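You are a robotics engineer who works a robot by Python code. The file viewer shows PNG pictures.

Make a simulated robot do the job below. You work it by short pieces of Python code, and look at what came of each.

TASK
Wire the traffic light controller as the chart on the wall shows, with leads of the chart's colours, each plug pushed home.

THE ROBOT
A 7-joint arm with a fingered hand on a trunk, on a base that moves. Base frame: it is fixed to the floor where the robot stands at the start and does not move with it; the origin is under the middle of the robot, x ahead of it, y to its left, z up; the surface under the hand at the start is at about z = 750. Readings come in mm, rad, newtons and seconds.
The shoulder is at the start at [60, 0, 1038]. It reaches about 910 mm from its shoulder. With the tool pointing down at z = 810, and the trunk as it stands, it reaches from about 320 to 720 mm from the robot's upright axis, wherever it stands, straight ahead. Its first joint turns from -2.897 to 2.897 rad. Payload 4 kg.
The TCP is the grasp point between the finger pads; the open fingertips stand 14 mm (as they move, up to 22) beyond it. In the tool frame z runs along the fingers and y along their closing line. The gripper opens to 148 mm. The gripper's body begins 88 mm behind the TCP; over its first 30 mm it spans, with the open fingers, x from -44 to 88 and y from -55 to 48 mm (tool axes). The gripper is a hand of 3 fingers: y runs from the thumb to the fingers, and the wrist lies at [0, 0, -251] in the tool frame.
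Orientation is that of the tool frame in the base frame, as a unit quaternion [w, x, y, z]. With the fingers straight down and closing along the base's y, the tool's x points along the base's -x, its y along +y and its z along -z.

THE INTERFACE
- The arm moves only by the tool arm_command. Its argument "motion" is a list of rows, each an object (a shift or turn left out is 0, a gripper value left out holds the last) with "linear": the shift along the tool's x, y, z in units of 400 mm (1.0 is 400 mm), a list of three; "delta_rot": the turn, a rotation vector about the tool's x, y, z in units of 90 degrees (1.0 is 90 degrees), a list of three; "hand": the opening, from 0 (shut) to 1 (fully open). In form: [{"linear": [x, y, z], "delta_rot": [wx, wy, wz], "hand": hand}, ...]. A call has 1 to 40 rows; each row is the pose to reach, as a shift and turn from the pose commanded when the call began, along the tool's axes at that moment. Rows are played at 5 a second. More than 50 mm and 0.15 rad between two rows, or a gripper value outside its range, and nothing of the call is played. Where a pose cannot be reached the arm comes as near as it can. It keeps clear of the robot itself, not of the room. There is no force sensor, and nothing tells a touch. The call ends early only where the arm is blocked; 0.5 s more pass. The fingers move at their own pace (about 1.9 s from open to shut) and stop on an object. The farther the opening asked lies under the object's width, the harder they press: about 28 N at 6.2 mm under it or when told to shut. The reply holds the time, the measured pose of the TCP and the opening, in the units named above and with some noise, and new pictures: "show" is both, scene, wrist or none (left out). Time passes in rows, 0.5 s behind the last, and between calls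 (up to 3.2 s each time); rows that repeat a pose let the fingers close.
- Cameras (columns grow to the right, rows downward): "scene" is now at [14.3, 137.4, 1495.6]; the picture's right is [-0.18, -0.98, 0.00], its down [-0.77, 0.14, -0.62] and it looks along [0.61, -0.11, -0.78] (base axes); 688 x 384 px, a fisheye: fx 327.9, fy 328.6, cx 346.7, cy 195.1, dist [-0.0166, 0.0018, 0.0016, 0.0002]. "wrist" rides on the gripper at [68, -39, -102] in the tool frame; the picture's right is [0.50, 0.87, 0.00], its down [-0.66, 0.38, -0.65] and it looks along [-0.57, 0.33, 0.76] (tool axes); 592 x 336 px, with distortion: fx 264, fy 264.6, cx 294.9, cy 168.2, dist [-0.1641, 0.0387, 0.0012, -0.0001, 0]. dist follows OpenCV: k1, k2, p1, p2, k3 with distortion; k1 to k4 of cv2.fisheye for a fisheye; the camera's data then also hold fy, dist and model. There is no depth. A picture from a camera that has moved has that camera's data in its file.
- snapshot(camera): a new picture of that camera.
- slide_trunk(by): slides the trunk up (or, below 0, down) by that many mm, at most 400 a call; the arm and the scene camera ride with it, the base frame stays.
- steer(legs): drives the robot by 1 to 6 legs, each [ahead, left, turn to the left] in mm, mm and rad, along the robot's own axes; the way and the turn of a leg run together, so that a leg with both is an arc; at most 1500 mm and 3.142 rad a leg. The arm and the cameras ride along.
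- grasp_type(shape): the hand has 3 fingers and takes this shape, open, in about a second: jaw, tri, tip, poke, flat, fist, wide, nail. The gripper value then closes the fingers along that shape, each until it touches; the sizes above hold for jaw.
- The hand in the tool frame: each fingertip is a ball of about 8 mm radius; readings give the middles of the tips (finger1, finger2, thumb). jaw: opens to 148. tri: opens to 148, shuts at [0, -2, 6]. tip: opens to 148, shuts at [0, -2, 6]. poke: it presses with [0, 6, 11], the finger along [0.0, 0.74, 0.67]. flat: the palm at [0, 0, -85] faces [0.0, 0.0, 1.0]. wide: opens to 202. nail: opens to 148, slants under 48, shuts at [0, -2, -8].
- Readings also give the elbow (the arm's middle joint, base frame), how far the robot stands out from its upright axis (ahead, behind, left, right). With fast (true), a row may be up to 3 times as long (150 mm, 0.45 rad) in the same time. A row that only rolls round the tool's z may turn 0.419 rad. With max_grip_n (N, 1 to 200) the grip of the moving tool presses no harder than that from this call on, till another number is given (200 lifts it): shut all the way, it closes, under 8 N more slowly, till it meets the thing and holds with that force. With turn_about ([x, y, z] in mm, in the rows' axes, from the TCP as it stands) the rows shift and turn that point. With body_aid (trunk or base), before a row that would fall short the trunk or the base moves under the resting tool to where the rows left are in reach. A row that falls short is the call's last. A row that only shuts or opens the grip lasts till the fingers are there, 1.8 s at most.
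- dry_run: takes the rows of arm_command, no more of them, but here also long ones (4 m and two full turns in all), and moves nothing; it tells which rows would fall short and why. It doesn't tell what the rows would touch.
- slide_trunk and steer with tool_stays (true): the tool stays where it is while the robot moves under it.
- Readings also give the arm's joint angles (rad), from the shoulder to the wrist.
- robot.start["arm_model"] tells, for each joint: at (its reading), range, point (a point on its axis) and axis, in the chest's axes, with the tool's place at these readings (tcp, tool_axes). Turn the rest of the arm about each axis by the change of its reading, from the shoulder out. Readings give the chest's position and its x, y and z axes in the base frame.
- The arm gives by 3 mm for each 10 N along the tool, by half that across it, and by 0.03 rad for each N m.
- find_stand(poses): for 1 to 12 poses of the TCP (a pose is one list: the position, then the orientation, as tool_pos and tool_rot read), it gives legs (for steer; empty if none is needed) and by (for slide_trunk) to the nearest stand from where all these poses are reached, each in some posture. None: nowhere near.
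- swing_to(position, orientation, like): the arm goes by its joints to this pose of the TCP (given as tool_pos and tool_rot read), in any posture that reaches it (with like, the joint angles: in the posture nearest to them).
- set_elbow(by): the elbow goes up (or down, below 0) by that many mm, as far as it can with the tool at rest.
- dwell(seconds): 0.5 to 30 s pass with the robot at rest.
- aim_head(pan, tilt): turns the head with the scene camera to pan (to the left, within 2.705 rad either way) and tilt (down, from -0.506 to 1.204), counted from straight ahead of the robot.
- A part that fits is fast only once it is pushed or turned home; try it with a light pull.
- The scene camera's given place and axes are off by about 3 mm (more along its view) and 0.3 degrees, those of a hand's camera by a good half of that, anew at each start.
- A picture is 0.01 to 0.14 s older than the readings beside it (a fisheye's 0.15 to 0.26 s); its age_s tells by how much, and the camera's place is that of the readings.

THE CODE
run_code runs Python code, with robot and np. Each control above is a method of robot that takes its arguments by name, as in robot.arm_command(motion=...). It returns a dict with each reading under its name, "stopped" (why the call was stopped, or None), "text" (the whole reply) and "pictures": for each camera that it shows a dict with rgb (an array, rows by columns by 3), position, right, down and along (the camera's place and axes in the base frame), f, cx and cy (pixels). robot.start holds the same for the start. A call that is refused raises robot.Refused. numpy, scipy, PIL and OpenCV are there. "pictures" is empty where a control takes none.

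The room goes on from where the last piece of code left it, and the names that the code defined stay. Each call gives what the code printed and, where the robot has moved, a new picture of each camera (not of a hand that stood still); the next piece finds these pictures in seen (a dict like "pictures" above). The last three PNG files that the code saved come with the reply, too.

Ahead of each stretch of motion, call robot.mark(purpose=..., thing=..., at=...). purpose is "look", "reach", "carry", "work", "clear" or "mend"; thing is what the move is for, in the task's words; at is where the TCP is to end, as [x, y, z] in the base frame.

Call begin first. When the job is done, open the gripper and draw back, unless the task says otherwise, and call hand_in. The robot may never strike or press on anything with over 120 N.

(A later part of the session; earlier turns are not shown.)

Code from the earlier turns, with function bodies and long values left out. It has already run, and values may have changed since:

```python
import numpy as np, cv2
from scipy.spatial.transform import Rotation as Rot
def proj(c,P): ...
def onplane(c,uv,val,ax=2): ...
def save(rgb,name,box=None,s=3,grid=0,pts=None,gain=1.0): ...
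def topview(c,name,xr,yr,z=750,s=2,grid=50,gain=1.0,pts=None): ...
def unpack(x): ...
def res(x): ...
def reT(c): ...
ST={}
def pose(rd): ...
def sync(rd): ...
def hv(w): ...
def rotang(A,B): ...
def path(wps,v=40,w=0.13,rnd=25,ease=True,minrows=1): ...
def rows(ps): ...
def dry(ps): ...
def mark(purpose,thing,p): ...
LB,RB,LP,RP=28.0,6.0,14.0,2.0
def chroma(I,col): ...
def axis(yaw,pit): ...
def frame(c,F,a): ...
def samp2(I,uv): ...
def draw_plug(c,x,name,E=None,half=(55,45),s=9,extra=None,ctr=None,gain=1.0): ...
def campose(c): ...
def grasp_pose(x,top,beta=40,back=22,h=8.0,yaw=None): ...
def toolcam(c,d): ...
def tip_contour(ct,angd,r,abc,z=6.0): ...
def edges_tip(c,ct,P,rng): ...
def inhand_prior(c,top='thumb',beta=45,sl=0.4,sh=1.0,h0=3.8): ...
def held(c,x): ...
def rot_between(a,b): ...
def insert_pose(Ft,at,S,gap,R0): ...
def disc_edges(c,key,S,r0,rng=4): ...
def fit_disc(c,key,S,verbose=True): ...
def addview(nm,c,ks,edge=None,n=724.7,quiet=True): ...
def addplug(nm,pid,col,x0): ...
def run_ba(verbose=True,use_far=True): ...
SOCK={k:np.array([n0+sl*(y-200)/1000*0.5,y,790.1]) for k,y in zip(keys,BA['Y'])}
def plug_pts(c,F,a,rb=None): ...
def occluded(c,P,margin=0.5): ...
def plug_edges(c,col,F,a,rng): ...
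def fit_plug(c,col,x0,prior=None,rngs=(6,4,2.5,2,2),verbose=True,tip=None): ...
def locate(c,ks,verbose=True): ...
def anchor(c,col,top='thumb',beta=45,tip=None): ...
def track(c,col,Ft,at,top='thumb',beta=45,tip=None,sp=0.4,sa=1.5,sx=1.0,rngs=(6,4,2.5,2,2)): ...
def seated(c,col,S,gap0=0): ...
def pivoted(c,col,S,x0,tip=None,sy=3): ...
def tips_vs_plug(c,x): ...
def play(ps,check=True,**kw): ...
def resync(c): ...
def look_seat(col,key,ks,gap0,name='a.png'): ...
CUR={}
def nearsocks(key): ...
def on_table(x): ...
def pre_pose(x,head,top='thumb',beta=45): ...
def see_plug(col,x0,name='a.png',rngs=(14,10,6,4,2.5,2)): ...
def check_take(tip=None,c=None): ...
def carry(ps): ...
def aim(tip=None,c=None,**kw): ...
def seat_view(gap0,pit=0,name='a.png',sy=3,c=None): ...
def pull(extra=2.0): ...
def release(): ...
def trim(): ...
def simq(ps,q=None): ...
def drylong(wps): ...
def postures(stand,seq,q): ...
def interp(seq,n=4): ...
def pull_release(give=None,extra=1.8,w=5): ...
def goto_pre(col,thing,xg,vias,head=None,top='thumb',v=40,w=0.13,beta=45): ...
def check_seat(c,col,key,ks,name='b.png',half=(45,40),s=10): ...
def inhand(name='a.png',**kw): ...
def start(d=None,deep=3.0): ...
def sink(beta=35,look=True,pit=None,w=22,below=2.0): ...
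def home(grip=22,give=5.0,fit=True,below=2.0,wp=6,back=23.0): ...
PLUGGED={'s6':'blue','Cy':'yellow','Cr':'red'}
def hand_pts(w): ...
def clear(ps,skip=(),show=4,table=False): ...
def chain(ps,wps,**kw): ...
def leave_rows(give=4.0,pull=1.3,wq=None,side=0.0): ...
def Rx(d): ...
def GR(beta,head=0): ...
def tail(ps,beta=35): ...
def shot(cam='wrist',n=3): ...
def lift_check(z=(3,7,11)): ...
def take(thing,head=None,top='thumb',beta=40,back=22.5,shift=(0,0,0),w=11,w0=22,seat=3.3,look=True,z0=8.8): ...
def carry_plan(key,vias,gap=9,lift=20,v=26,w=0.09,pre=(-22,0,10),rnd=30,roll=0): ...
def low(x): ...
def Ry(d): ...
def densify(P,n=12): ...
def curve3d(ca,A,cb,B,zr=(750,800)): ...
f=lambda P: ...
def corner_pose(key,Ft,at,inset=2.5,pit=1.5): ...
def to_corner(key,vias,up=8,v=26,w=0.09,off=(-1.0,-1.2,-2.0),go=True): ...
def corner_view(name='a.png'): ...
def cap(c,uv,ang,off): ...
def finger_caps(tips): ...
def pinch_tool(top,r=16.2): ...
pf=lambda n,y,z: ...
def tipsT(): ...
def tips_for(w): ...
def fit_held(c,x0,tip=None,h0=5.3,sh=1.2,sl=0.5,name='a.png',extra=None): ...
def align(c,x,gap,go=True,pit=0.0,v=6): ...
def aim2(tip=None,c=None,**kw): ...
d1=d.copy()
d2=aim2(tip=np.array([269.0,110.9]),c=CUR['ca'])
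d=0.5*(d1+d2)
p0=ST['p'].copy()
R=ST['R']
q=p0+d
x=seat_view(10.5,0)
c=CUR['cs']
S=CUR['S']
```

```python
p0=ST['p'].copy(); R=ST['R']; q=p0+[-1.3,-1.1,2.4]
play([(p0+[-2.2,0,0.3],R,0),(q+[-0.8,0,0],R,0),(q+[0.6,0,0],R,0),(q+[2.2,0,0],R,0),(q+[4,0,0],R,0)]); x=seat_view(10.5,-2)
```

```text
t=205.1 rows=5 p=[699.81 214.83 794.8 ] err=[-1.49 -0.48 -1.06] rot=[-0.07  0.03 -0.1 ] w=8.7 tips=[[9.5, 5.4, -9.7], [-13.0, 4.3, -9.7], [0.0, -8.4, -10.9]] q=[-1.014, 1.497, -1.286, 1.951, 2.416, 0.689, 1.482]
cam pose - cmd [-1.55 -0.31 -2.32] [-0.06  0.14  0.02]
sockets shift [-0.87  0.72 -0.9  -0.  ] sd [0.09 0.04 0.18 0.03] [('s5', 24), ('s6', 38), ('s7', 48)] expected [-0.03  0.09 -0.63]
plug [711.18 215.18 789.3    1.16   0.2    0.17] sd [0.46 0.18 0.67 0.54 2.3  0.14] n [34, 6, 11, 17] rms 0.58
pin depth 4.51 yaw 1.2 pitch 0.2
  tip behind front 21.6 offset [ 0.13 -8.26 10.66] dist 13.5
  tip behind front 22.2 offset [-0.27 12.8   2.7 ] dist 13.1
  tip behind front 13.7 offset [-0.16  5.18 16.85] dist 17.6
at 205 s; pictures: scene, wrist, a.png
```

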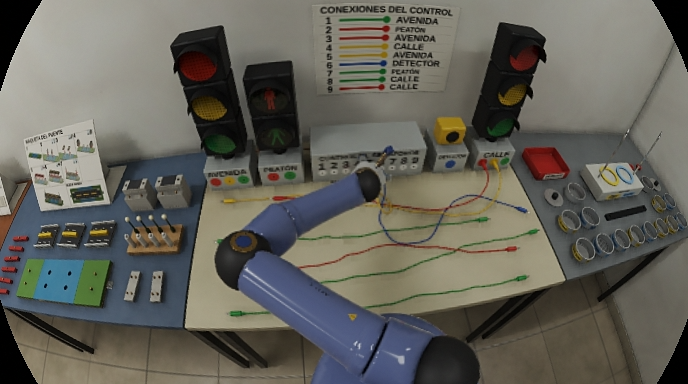

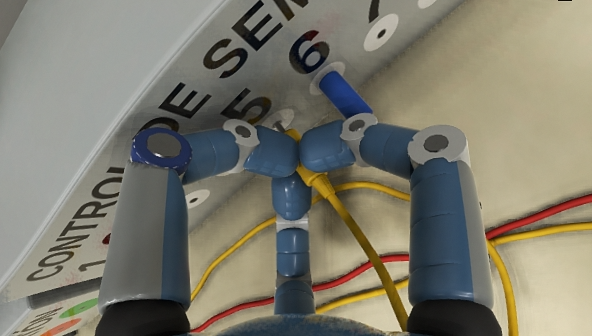

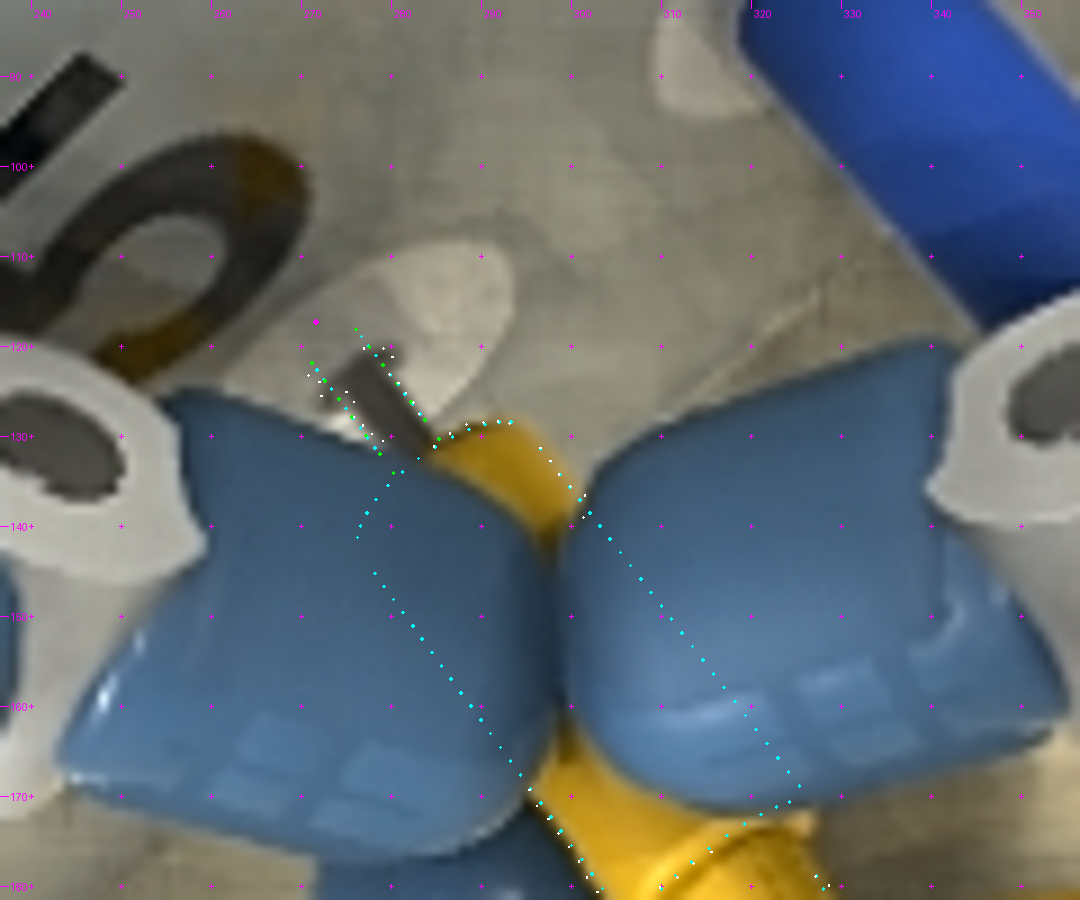

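```python
def push_rows(seq,w=0):
    """seq: (advance, tip-back deg, down, left); turns about the pinch"""
    p0,R0=ST['p'].copy(),ST['R']; Pm=np.array(ST['rd']['fingertips'])[:2].mean(0); Q=p0+R0@Pm
    Gr=Rx(CUR.get('roll',0)); out=[]
    for t,db,dn,lf in seq:
        R=Rot.from_rotvec(-np.radians(db)*Gr[:,1]).as_matrix()@R0
        out.append((Q+[t,0,0]-Gr[:,2]*dn+Gr[:,1]*lf-R@Pm,R,w))
    return out
ps=push_rows([(1,0,0,0),(3.5,3,0.2,0),(6.5,7,0.4,0),(9.5,8,0.8,0),(12,8,1.2,0.4),(14.5,8,1.6,0)])
mark('work',CUR['thing']+' pushed home in socket 5',ps[-1][0]); play(ps,max_grip_n=24); x=seat_view(0.5,0,sy=1.5)
```

```text
t=206.8 rows=6 p=[710.21 216.09 795.9 ] err=[-5.89  0.81  0.14] rot=[-0.23  0.02  0.18] w=4.8 tips=[[7.0, 4.3, -12.1], [-7.3, 1.8, -11.3], [0.5, -3.9, -12.0]] q=[-1.03, 1.628, -1.309, 1.972, 2.698, 0.777, 1.37]
cam pose - cmd [-5.85  0.73 -0.02] [-0.1   0.06  0.32]
sockets shift [-1.54 -0.24 -0.34  0.03] sd [0.06 0.03 0.12 0.03] [('s4', 18), ('s5', 16), ('s6', 38), ('s7', 48)] expected [ 0.02 -0.04 -0.08]
plug [714.95 213.91 789.19   1.35   6.13   0.22] sd [0.51 0.24 0.56 0.67 2.69 0.17] n [28, 0, 16, 4] rms 0.6
pin depth 8.92 yaw 1.4 pitch 6.1
  tip behind front 15.2 offset [-1.45 -3.57 14.31] dist 14.8
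  tip behind front 14.4 offset [-1.31 10.29  9.97] dist 14.4
  tip behind front 10.5 offset [-1.98  5.28 17.25] dist 18.2
at 207 s; pictures: scene, wrist, a.png
```

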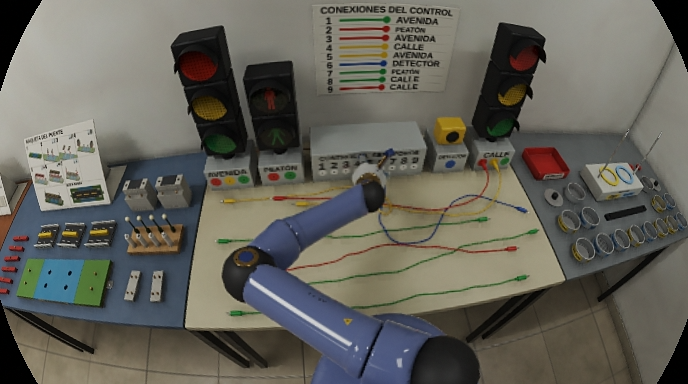

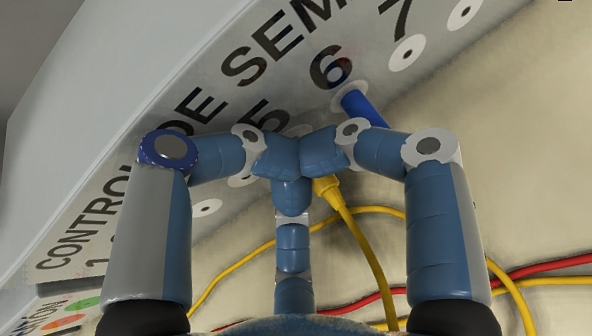

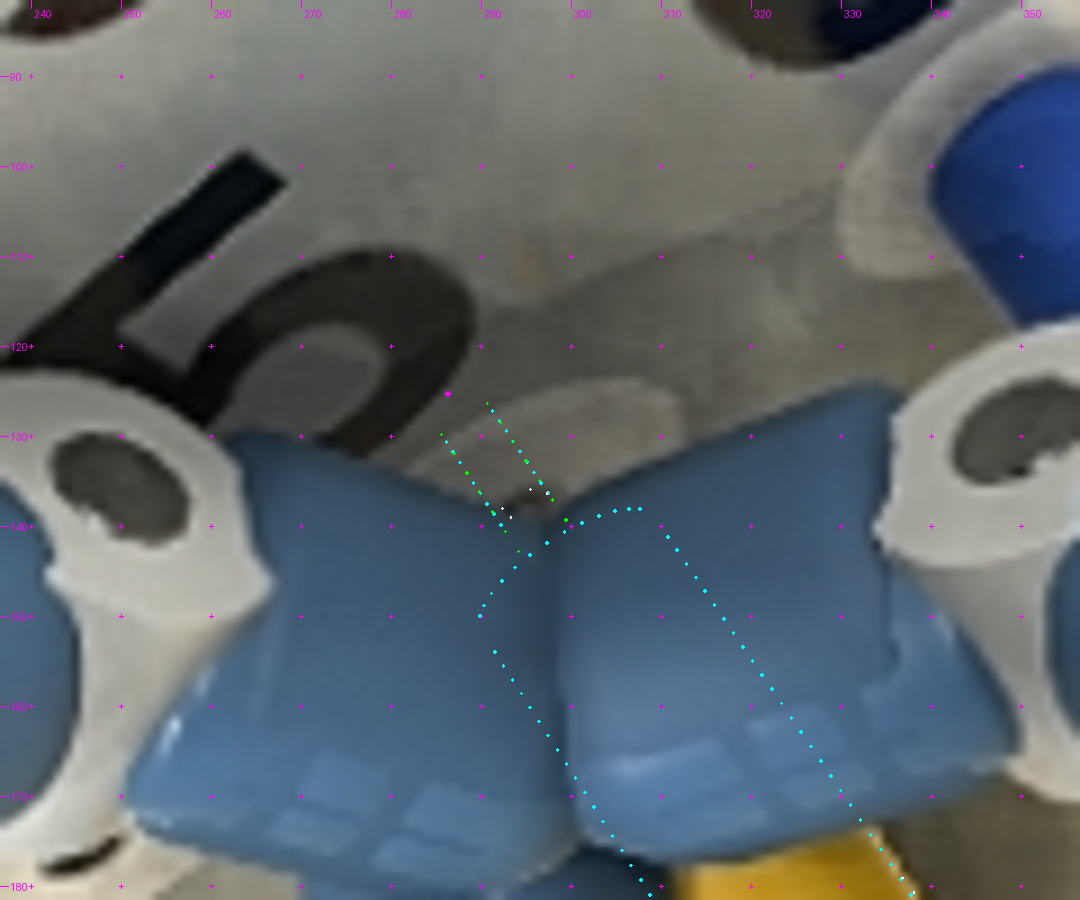

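```python
c,x=CUR['cs'],CUR['xs']; off=np.array([-1.3,-0.8,-1.9]); Sc=SOCK['s5']+[-0.8,0,-0.4]-off
for roll,beta in ((-22,38),(-30,38),(-30,42),(-36,38),(-36,42)):
    CUR['roll']=roll; R=GR(beta); up=Rx(roll)[:,2]; print(roll,beta)
    pa=Sc+[-5-24.5,0,-2.5]-up*1.0-R@pinch_tool('thumb',13); pb=Sc+[-23,0,0]-up*1.0-R@pinch_tool('thumb',12.5)
    clear([(pa+off,R,20)],show=2,table=True); clear([(pb+off,R,8)],show=3,table=True)
    ps=path([(ST['p']+[-14,0,3],ST['R'],20),(pa+[-2,0,0]+up*8,R,20),(pa,R,20),(pb+[6,0,-1],R,8)],v=10,w=0.1,rnd=3); print(robot.dry_run(motion=rows(ps))['text'].split('\n')[0][:200], simq(ps)[-1])
```

```text
-22 38
clear: [(-4.7, 's6', 'f1.0', 0), (-2.2, 'CTL', 'th.1', 0)]
clear: [(-4.8, 'CTL', 'th.1', 0), (-3.8, 's6', 'f1.1', 0), (14.7, 'table', 'f2.1', 0)]
every row is in reach [-0.98  1.48 -1.2   1.91  2.64  0.59  1.33  0.  ]
-30 38
clear: [(-2.2, 'CTL', 'th.1', 0), (-1.5, 's6', 'f1.0', 0)]
clear: [(-4.8, 'CTL', 'th.1', 0), (0.0, 's6', 'f1.1', 0), (9.5, 'table', 'f2.2', 0)]
every row is in reach [-1.04  1.57 -1.25  1.89  2.62  0.5   1.35  0.  ]
-30 42
clear: [(-5.0, 'CTL', 'th.1', 0), (-0.6, 's6', 'f1.0', 0)]
clear: [(-7.3, 'CTL', 'th.1', 0), (0.9, 's6', 'f1.1', 0), (12.0, 'table', 'f2.2', 0)]
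every row is in reach [-1.01  1.48 -1.2   1.86  2.46  0.42  1.41  0.  ]
-36 38
clear: [(-2.2, 'CTL', 'th.1', 0), (-0.4, 'table', 'f2.2', 0)]
clear: [(-4.8, 'CTL', 'th.1', 0), (2.7, 's6', 'f1.1', 0), (5.2, 'table', 'f2.2', 0)]
every row is in reach [-1.08  1.63 -1.27  1.88  2.59  0.44  1.38  0.  ]
-36 42
clear: [(-5.0, 'CTL', 'th.1', 0), (2.0, 'table', 'f2.2', 0)]
clear: [(-7.3, 'CTL', 'th.1', 0), (3.6, 's6', 'f1.1', 0), (7.5, 'table', 'f2.2', 0)]
every row is in reach [-1.05  1.53 -1.22  1.84  2.42  0.35  1.44  0.  ]
at 207 s; pictures: scene, wrist
```

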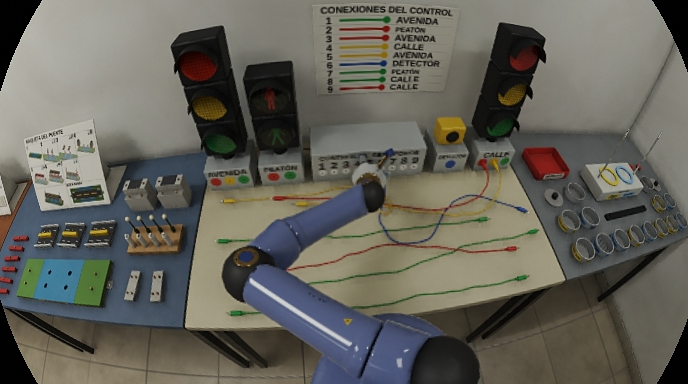

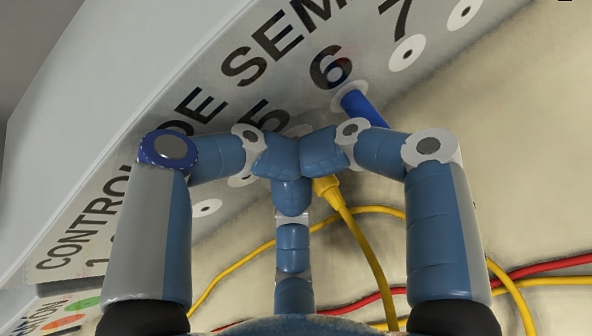

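```python
CUR['roll']=-27; beta=40; R=GR(beta); up=Rx(-27)[:,2]; a=axis(0,4)
pa=Sc-a*(5.1+34.5)-up*0.5-R@pinch_tool('thumb',11.5); pb=Sc+[-32,0,0]-up*0.5-R@pinch_tool('thumb',11.5)
clear([(pa+off,R,17)],show=3,table=True); clear([(pb+off,R,7)],show=3,table=True)
ps=[(ST['p']+[-8,0,1],ST['R'],0)]; ps+=chain(ps,[(pa+up*12+[1,0,0],R,17),(pa,R,17)],v=9,w=0.1,rnd=4)
clear([(q+off,r,w) for q,r,w in ps[1:]],show=3)
mark('reach',CUR['thing']+', second grip behind its shoulder',pa); play(ps,max_grip_n=10); x=seat_view(5,4,sy=2)
```

```text
clear: [(5.0, 's6', 'f1.0', 0), (6.9, 'table', 'f2.1', 0), (7.8, 'CTL', 'th.1', 0)]
clear: [(2.3, 's6', 'f1.1', 0), (3.6, 'CTL', 'th.1', 0), (13.3, 'table', 'f2.2', 0)]
clear: [(-1.5, 'CTL', 'th.1', 0), (1.6, 's6', 'f1.1', 0), (148.4, 'PEA', 'palm', 2)]
t=208.4 rows=6 p=[692.3  212.94 785.5 ] err=[-0.83 -1.61 -1.66] rot=[-0.2  -0.02 -0.16] w=17.8 tips=[[14.3, 8.9, -8.2], [-14.1, 9.0, -8.5], [0.0, -18.0, -7.7]] q=[-1.089, 1.571, -1.271, 1.974, 2.55, 0.574, 1.463]
cam pose - cmd [-1.59 -1.65 -2.03] [-0.06  0.09 -0.01]
sockets shift [-1.76 -0.76 -0.78  0.03] sd [0.13 0.06 0.18 0.03] [('s5', 22), ('s6', 38), ('s7', 38)] expected [-0.38 -0.02 -0.19]
plug [714.7  213.63 788.95   0.52   5.21   0.07] sd [0.47 0.14 0.55 0.31 1.41 0.12] n [52, 10, 15, 6] rms 0.52
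pin depth 8.9 yaw 0.5 pitch 5.2
  tip behind front 35.0 offset [ -0.29 -13.86   4.5 ] dist 14.6
  tip behind front 36.3 offset [ 0.64 11.5  -8.2 ] dist 14.1
  tip behind front 16.2 offset [-1.38  7.93 14.32] dist 16.4
at 209 s; pictures: scene, wrist, a.png
```

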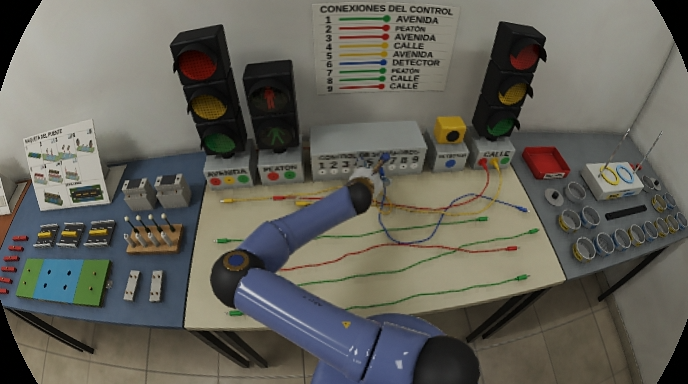

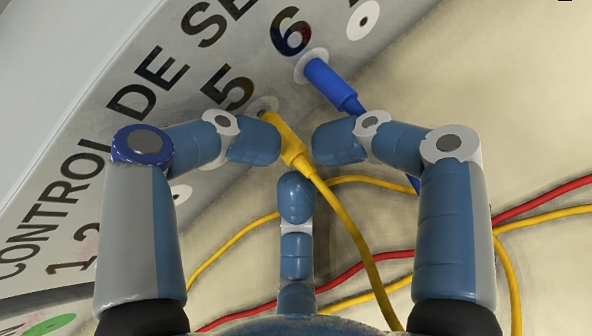

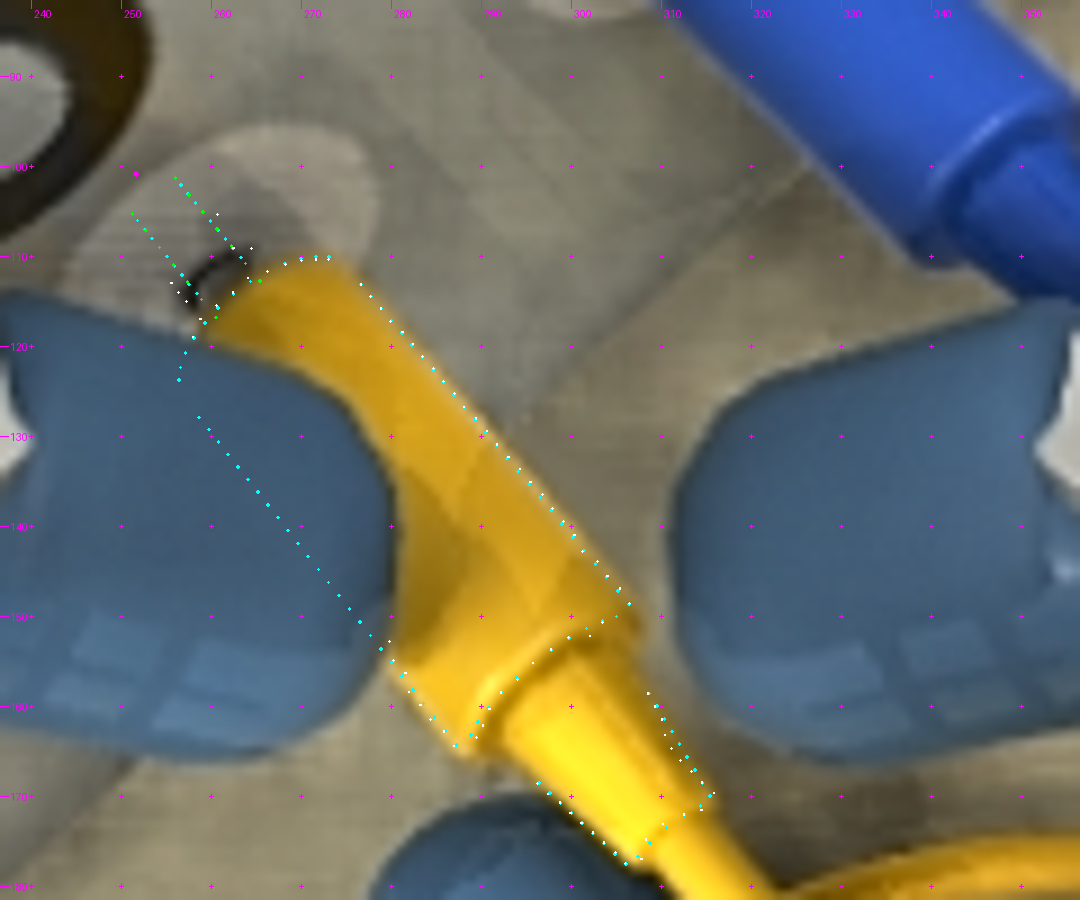

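```python
p0=ST['p'].copy(); R=ST['R']; up=Rx(-27)[:,2]
seq=[(0,0.5,0),(1.5,2.2,0),(4.5,2.6,0.3),(7.5,2.6,0.8),(10,2.6,1.3),(12.5,2.6,1.7)]
ps=[(p0+[t,0,z]-up*dn,R,0) for t,z,dn in seq]
mark('work',CUR['thing']+' pushed home in socket 5',ps[-1][0]); play(ps,max_grip_n=16); x=seat_view(0.5,0,sy=1.5)
```

```text
t=210.7 rows=6 p=[699.6  214.23 788.5 ] err=[-6.02  0.45  0.25] rot=[-0.22  0.01 -0.35] w=12.5 tips=[[9.5, 7.5, -9.2], [-8.6, 7.0, -9.0], [0.5, -14.4, -10.6]] q=[-1.07, 1.557, -1.267, 1.948, 2.529, 0.559, 1.466]
cam pose - cmd [-7.4  -1.96 -0.31] [-0.12  0.06 -0.2 ]
sockets shift [-1.91 -1.44 -0.05  0.02] sd [0.07 0.04 0.11 0.03] [('s4', 17), ('s5', 20), ('s6', 37), ('s7', 48)] expected [-0.69 -1.21 -0.28]
plug [719.56 213.09 790.13   1.64   1.5    0.17] sd [0.45 0.17 0.55 0.46 1.31 0.16] n [36, 9, 9, 2] rms 0.47
pin depth 13.92 yaw 1.6 pitch 1.5
  tip behind front 33.4 offset [ 0.16 -8.66  3.18] dist 9.2
  tip behind front 32.6 offset [-0.09  7.54 -4.86] dist 9.0
  tip behind front 19.6 offset [-0.58  6.96 14.44] dist 16.0
at 211 s; pictures: scene, wrist, a.png
```

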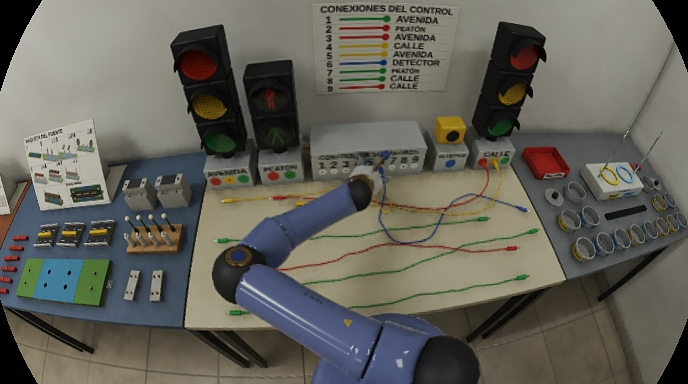

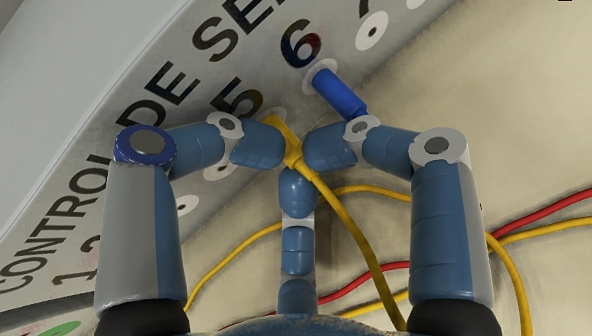

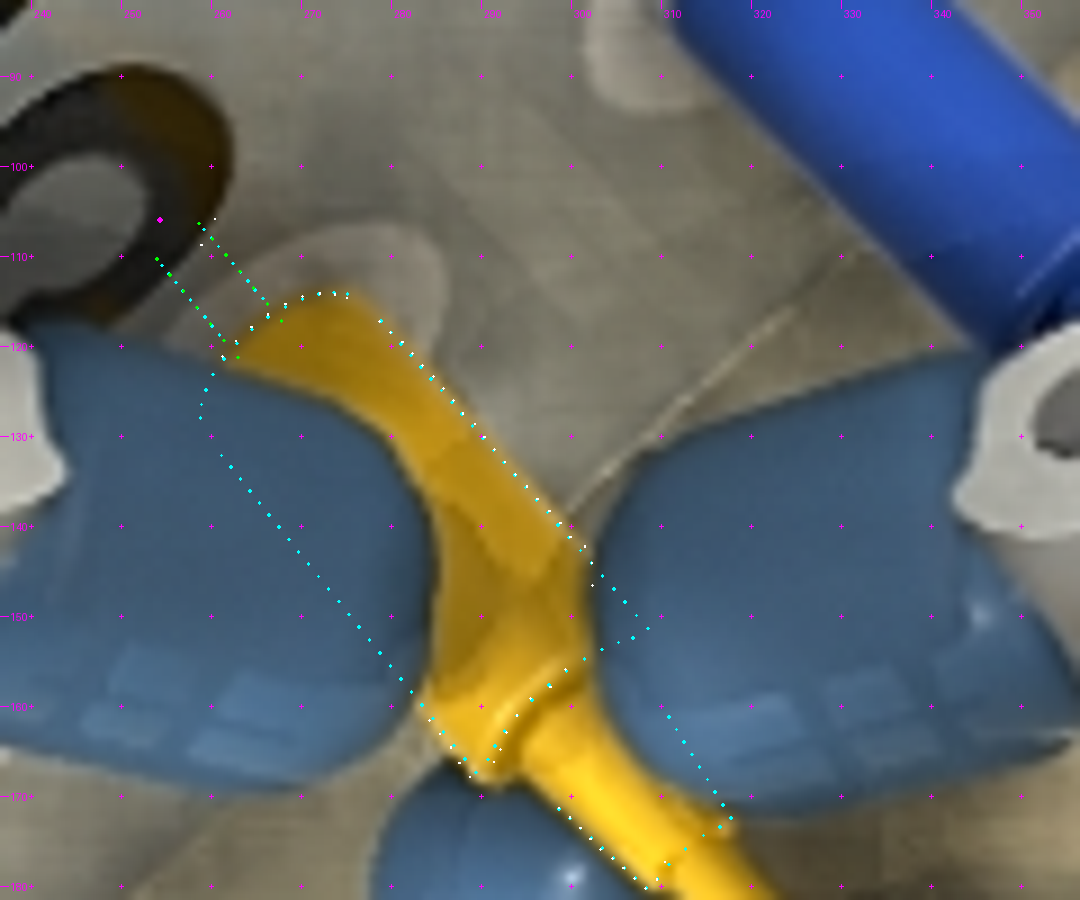

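```python
PLUGGED['s5']='yellow'
check_seat(CUR['cs'],'blue','s6',['s5','s6','s7'],name='c.png')
def light_pull(give=5.0,pull=1.2):
    p0=ST['p'].copy(); R=ST['R']; up=Rx(CUR.get('roll',0))[:,2]; p1=p0+[-give-pull,0,0]+up*0.3*give
    mark('work','light pull on '+CUR['thing'],p1); play([(0.5*(p0+p1),R,0),(p1,R,0)]); return seat_view(0.2,1,sy=1.5)
x=light_pull(5.2)
cs=shot('scene',5); topview(cs,'b.png',(280,760),(-320,760),z=753,s=1.3,grid=50,gain=1.3)
```

```text
sockets shift [-1.92 -1.43 -0.04  0.03] sd [0.11 0.05 0.17 0.03] [('s5', 20), ('s6', 37), ('s7', 48)] expected [-0.69 -1.21 -0.28]
plug [718.91 178.06 790.06   0.67   2.11  -0.1 ] sd [0.27 0.09 0.34 0.29 0.87 0.09] n [55, 13, 11, 3] rms 0.39
s6 gap to the face 0.74
t=211.4 rows=2 p=[698.73 213.7  788.  ] err=[-0.49 -0.79 -1.64] rot=[-0.21 -0.18 -0.05] w=12.0 tips=[[10.2, 5.8, -8.0], [-9.2, 6.3, -8.2], [-0.4, -14.3, -9.2]] q=[-1.077, 1.559, -1.269, 1.958, 2.536, 0.564, 1.463]
cam pose - cmd [-1.43  0.1  -2.83] [-0.07 -0.   -0.1 ]
sockets shift [-0.98  0.8  -1.23  0.01] sd [0.11 0.06 0.17 0.03] [('s5', 20), ('s6', 38), ('s7', 48)] expected [-0.47  0.44 -0.6 ]
plug [720.66 215.45 788.89   0.31   1.66   0.09] sd [0.46 0.17 0.54 0.49 1.3  0.16] n [33, 10, 11, 1] rms 0.4
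pin depth 14.1 yaw 0.3 pitch 1.7
  tip behind front 32.7 offset [-0.07 -9.44  4.13] dist 10.3
  tip behind front 33.3 offset [ 0.1   7.73 -4.91] dist 9.2
  tip behind front 20.3 offset [-0.43  7.27 13.35] dist 15.2
at 211 s; pictures: scene, wrist, c.png, a.png, b.png
```

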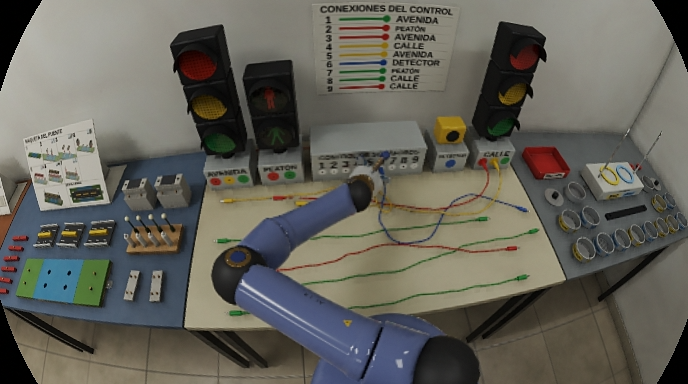

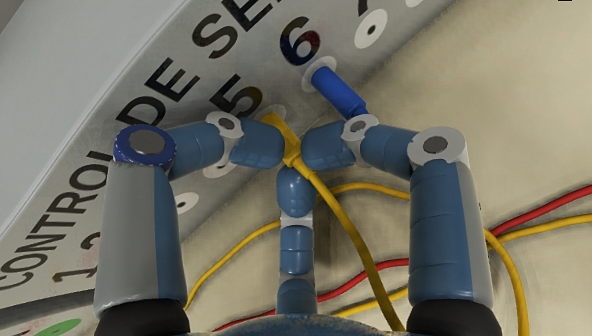

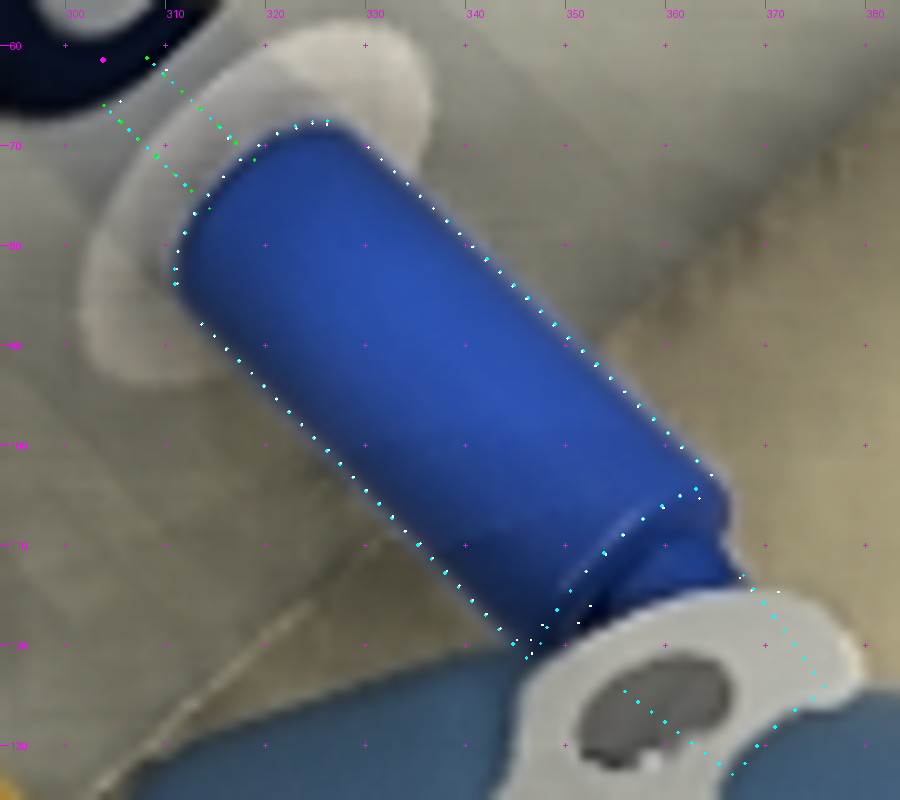

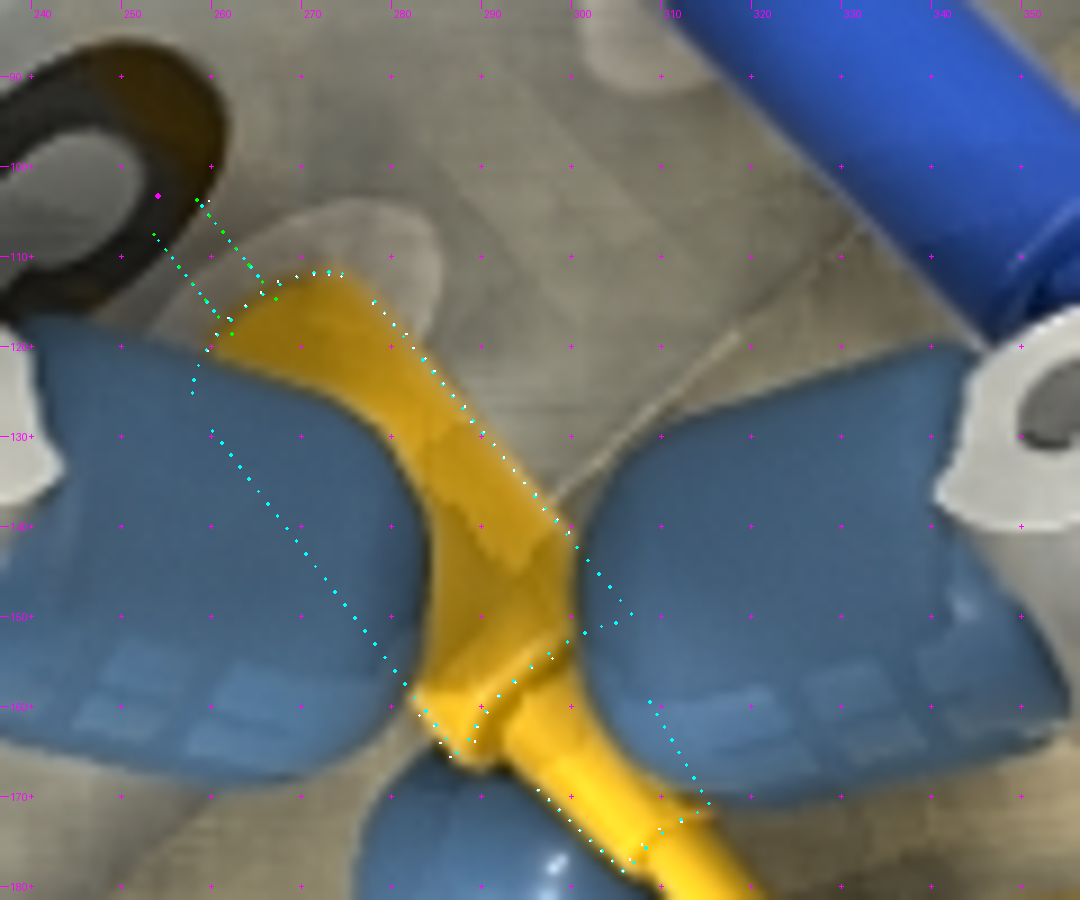

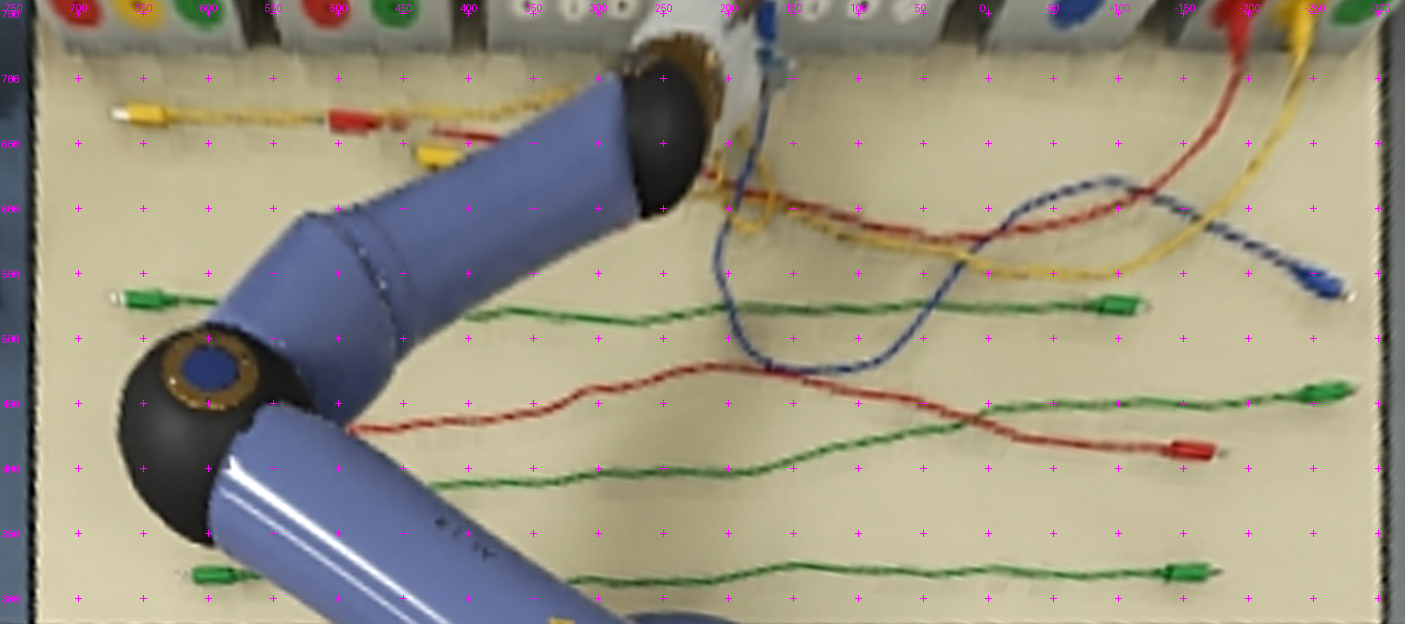

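```python
import inspect
cs=shot('scene'); cw=shot()
print(cs.keys())
save(cs['rgb'],'s.png',s=2); save(cw['rgb'],'w.png',s=2)
topview(cs,'t.png',(280,760),(-320,760),s=1.4)
print(ST['rd']['text'])
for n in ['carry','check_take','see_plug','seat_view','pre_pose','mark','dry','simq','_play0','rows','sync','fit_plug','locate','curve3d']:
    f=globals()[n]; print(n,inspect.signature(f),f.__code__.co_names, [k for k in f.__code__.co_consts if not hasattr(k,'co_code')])
```

```text
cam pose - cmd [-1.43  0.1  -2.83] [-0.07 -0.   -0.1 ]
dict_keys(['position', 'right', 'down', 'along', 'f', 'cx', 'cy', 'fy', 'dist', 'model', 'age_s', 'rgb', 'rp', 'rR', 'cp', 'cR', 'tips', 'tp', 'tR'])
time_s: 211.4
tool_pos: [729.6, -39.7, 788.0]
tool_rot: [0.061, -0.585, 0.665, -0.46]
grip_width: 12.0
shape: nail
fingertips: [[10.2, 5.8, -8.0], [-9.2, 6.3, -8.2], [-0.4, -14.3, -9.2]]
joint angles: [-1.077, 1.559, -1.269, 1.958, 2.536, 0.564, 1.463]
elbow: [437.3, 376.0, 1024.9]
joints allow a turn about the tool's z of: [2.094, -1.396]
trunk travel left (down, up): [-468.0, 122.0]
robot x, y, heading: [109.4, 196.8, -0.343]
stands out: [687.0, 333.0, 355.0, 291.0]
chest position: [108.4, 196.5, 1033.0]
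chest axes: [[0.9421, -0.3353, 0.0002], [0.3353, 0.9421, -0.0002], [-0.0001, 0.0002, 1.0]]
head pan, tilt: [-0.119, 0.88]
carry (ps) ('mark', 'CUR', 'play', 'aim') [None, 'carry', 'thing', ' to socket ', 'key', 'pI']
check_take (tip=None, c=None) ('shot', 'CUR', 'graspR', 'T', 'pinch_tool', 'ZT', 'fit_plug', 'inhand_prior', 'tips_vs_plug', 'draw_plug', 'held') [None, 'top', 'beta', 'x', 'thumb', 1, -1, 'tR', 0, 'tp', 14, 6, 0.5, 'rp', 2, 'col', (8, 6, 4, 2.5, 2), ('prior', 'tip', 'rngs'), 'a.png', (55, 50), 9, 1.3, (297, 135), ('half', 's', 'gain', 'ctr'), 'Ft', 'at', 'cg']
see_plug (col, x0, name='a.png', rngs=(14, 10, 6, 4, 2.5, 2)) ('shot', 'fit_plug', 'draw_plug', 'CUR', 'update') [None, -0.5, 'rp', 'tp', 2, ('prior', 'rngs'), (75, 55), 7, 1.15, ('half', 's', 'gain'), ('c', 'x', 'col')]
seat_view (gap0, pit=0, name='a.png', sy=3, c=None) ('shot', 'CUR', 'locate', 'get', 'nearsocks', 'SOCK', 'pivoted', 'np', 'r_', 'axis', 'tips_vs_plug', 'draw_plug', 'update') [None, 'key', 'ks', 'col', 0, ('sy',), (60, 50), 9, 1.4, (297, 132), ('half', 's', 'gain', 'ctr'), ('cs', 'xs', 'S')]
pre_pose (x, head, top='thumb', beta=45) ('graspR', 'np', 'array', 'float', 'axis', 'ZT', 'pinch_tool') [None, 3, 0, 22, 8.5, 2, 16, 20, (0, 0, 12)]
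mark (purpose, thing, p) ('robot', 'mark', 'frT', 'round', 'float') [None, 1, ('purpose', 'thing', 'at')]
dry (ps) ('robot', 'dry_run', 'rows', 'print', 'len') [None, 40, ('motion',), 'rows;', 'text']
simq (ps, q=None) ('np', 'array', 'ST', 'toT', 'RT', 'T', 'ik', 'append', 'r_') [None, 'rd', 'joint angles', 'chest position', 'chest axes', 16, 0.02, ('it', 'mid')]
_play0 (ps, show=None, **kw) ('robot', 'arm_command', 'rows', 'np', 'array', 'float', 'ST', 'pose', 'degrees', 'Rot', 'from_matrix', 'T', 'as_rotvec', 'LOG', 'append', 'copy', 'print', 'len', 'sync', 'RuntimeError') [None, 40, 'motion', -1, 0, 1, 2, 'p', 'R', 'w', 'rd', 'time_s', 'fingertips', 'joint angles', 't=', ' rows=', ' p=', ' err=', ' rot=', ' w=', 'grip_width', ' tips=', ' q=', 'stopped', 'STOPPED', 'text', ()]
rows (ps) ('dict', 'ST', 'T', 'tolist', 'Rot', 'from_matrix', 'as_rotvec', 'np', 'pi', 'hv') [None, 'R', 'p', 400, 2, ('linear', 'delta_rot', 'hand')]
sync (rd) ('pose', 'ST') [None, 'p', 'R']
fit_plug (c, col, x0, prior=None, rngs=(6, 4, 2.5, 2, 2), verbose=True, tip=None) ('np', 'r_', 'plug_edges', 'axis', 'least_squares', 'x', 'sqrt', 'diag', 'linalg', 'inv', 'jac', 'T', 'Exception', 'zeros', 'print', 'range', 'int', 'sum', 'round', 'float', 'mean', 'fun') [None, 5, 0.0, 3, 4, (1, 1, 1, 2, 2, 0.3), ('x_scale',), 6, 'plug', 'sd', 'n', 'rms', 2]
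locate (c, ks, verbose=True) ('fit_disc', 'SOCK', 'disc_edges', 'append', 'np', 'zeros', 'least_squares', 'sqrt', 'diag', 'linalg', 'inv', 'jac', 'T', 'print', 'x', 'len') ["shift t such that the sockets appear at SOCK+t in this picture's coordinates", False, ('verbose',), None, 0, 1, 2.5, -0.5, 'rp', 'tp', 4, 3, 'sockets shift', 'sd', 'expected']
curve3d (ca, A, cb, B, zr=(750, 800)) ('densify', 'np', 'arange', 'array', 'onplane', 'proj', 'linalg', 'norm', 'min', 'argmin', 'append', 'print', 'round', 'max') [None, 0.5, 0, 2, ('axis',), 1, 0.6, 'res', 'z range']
at 211 s; pictures: s.png, w.png, t.png
```

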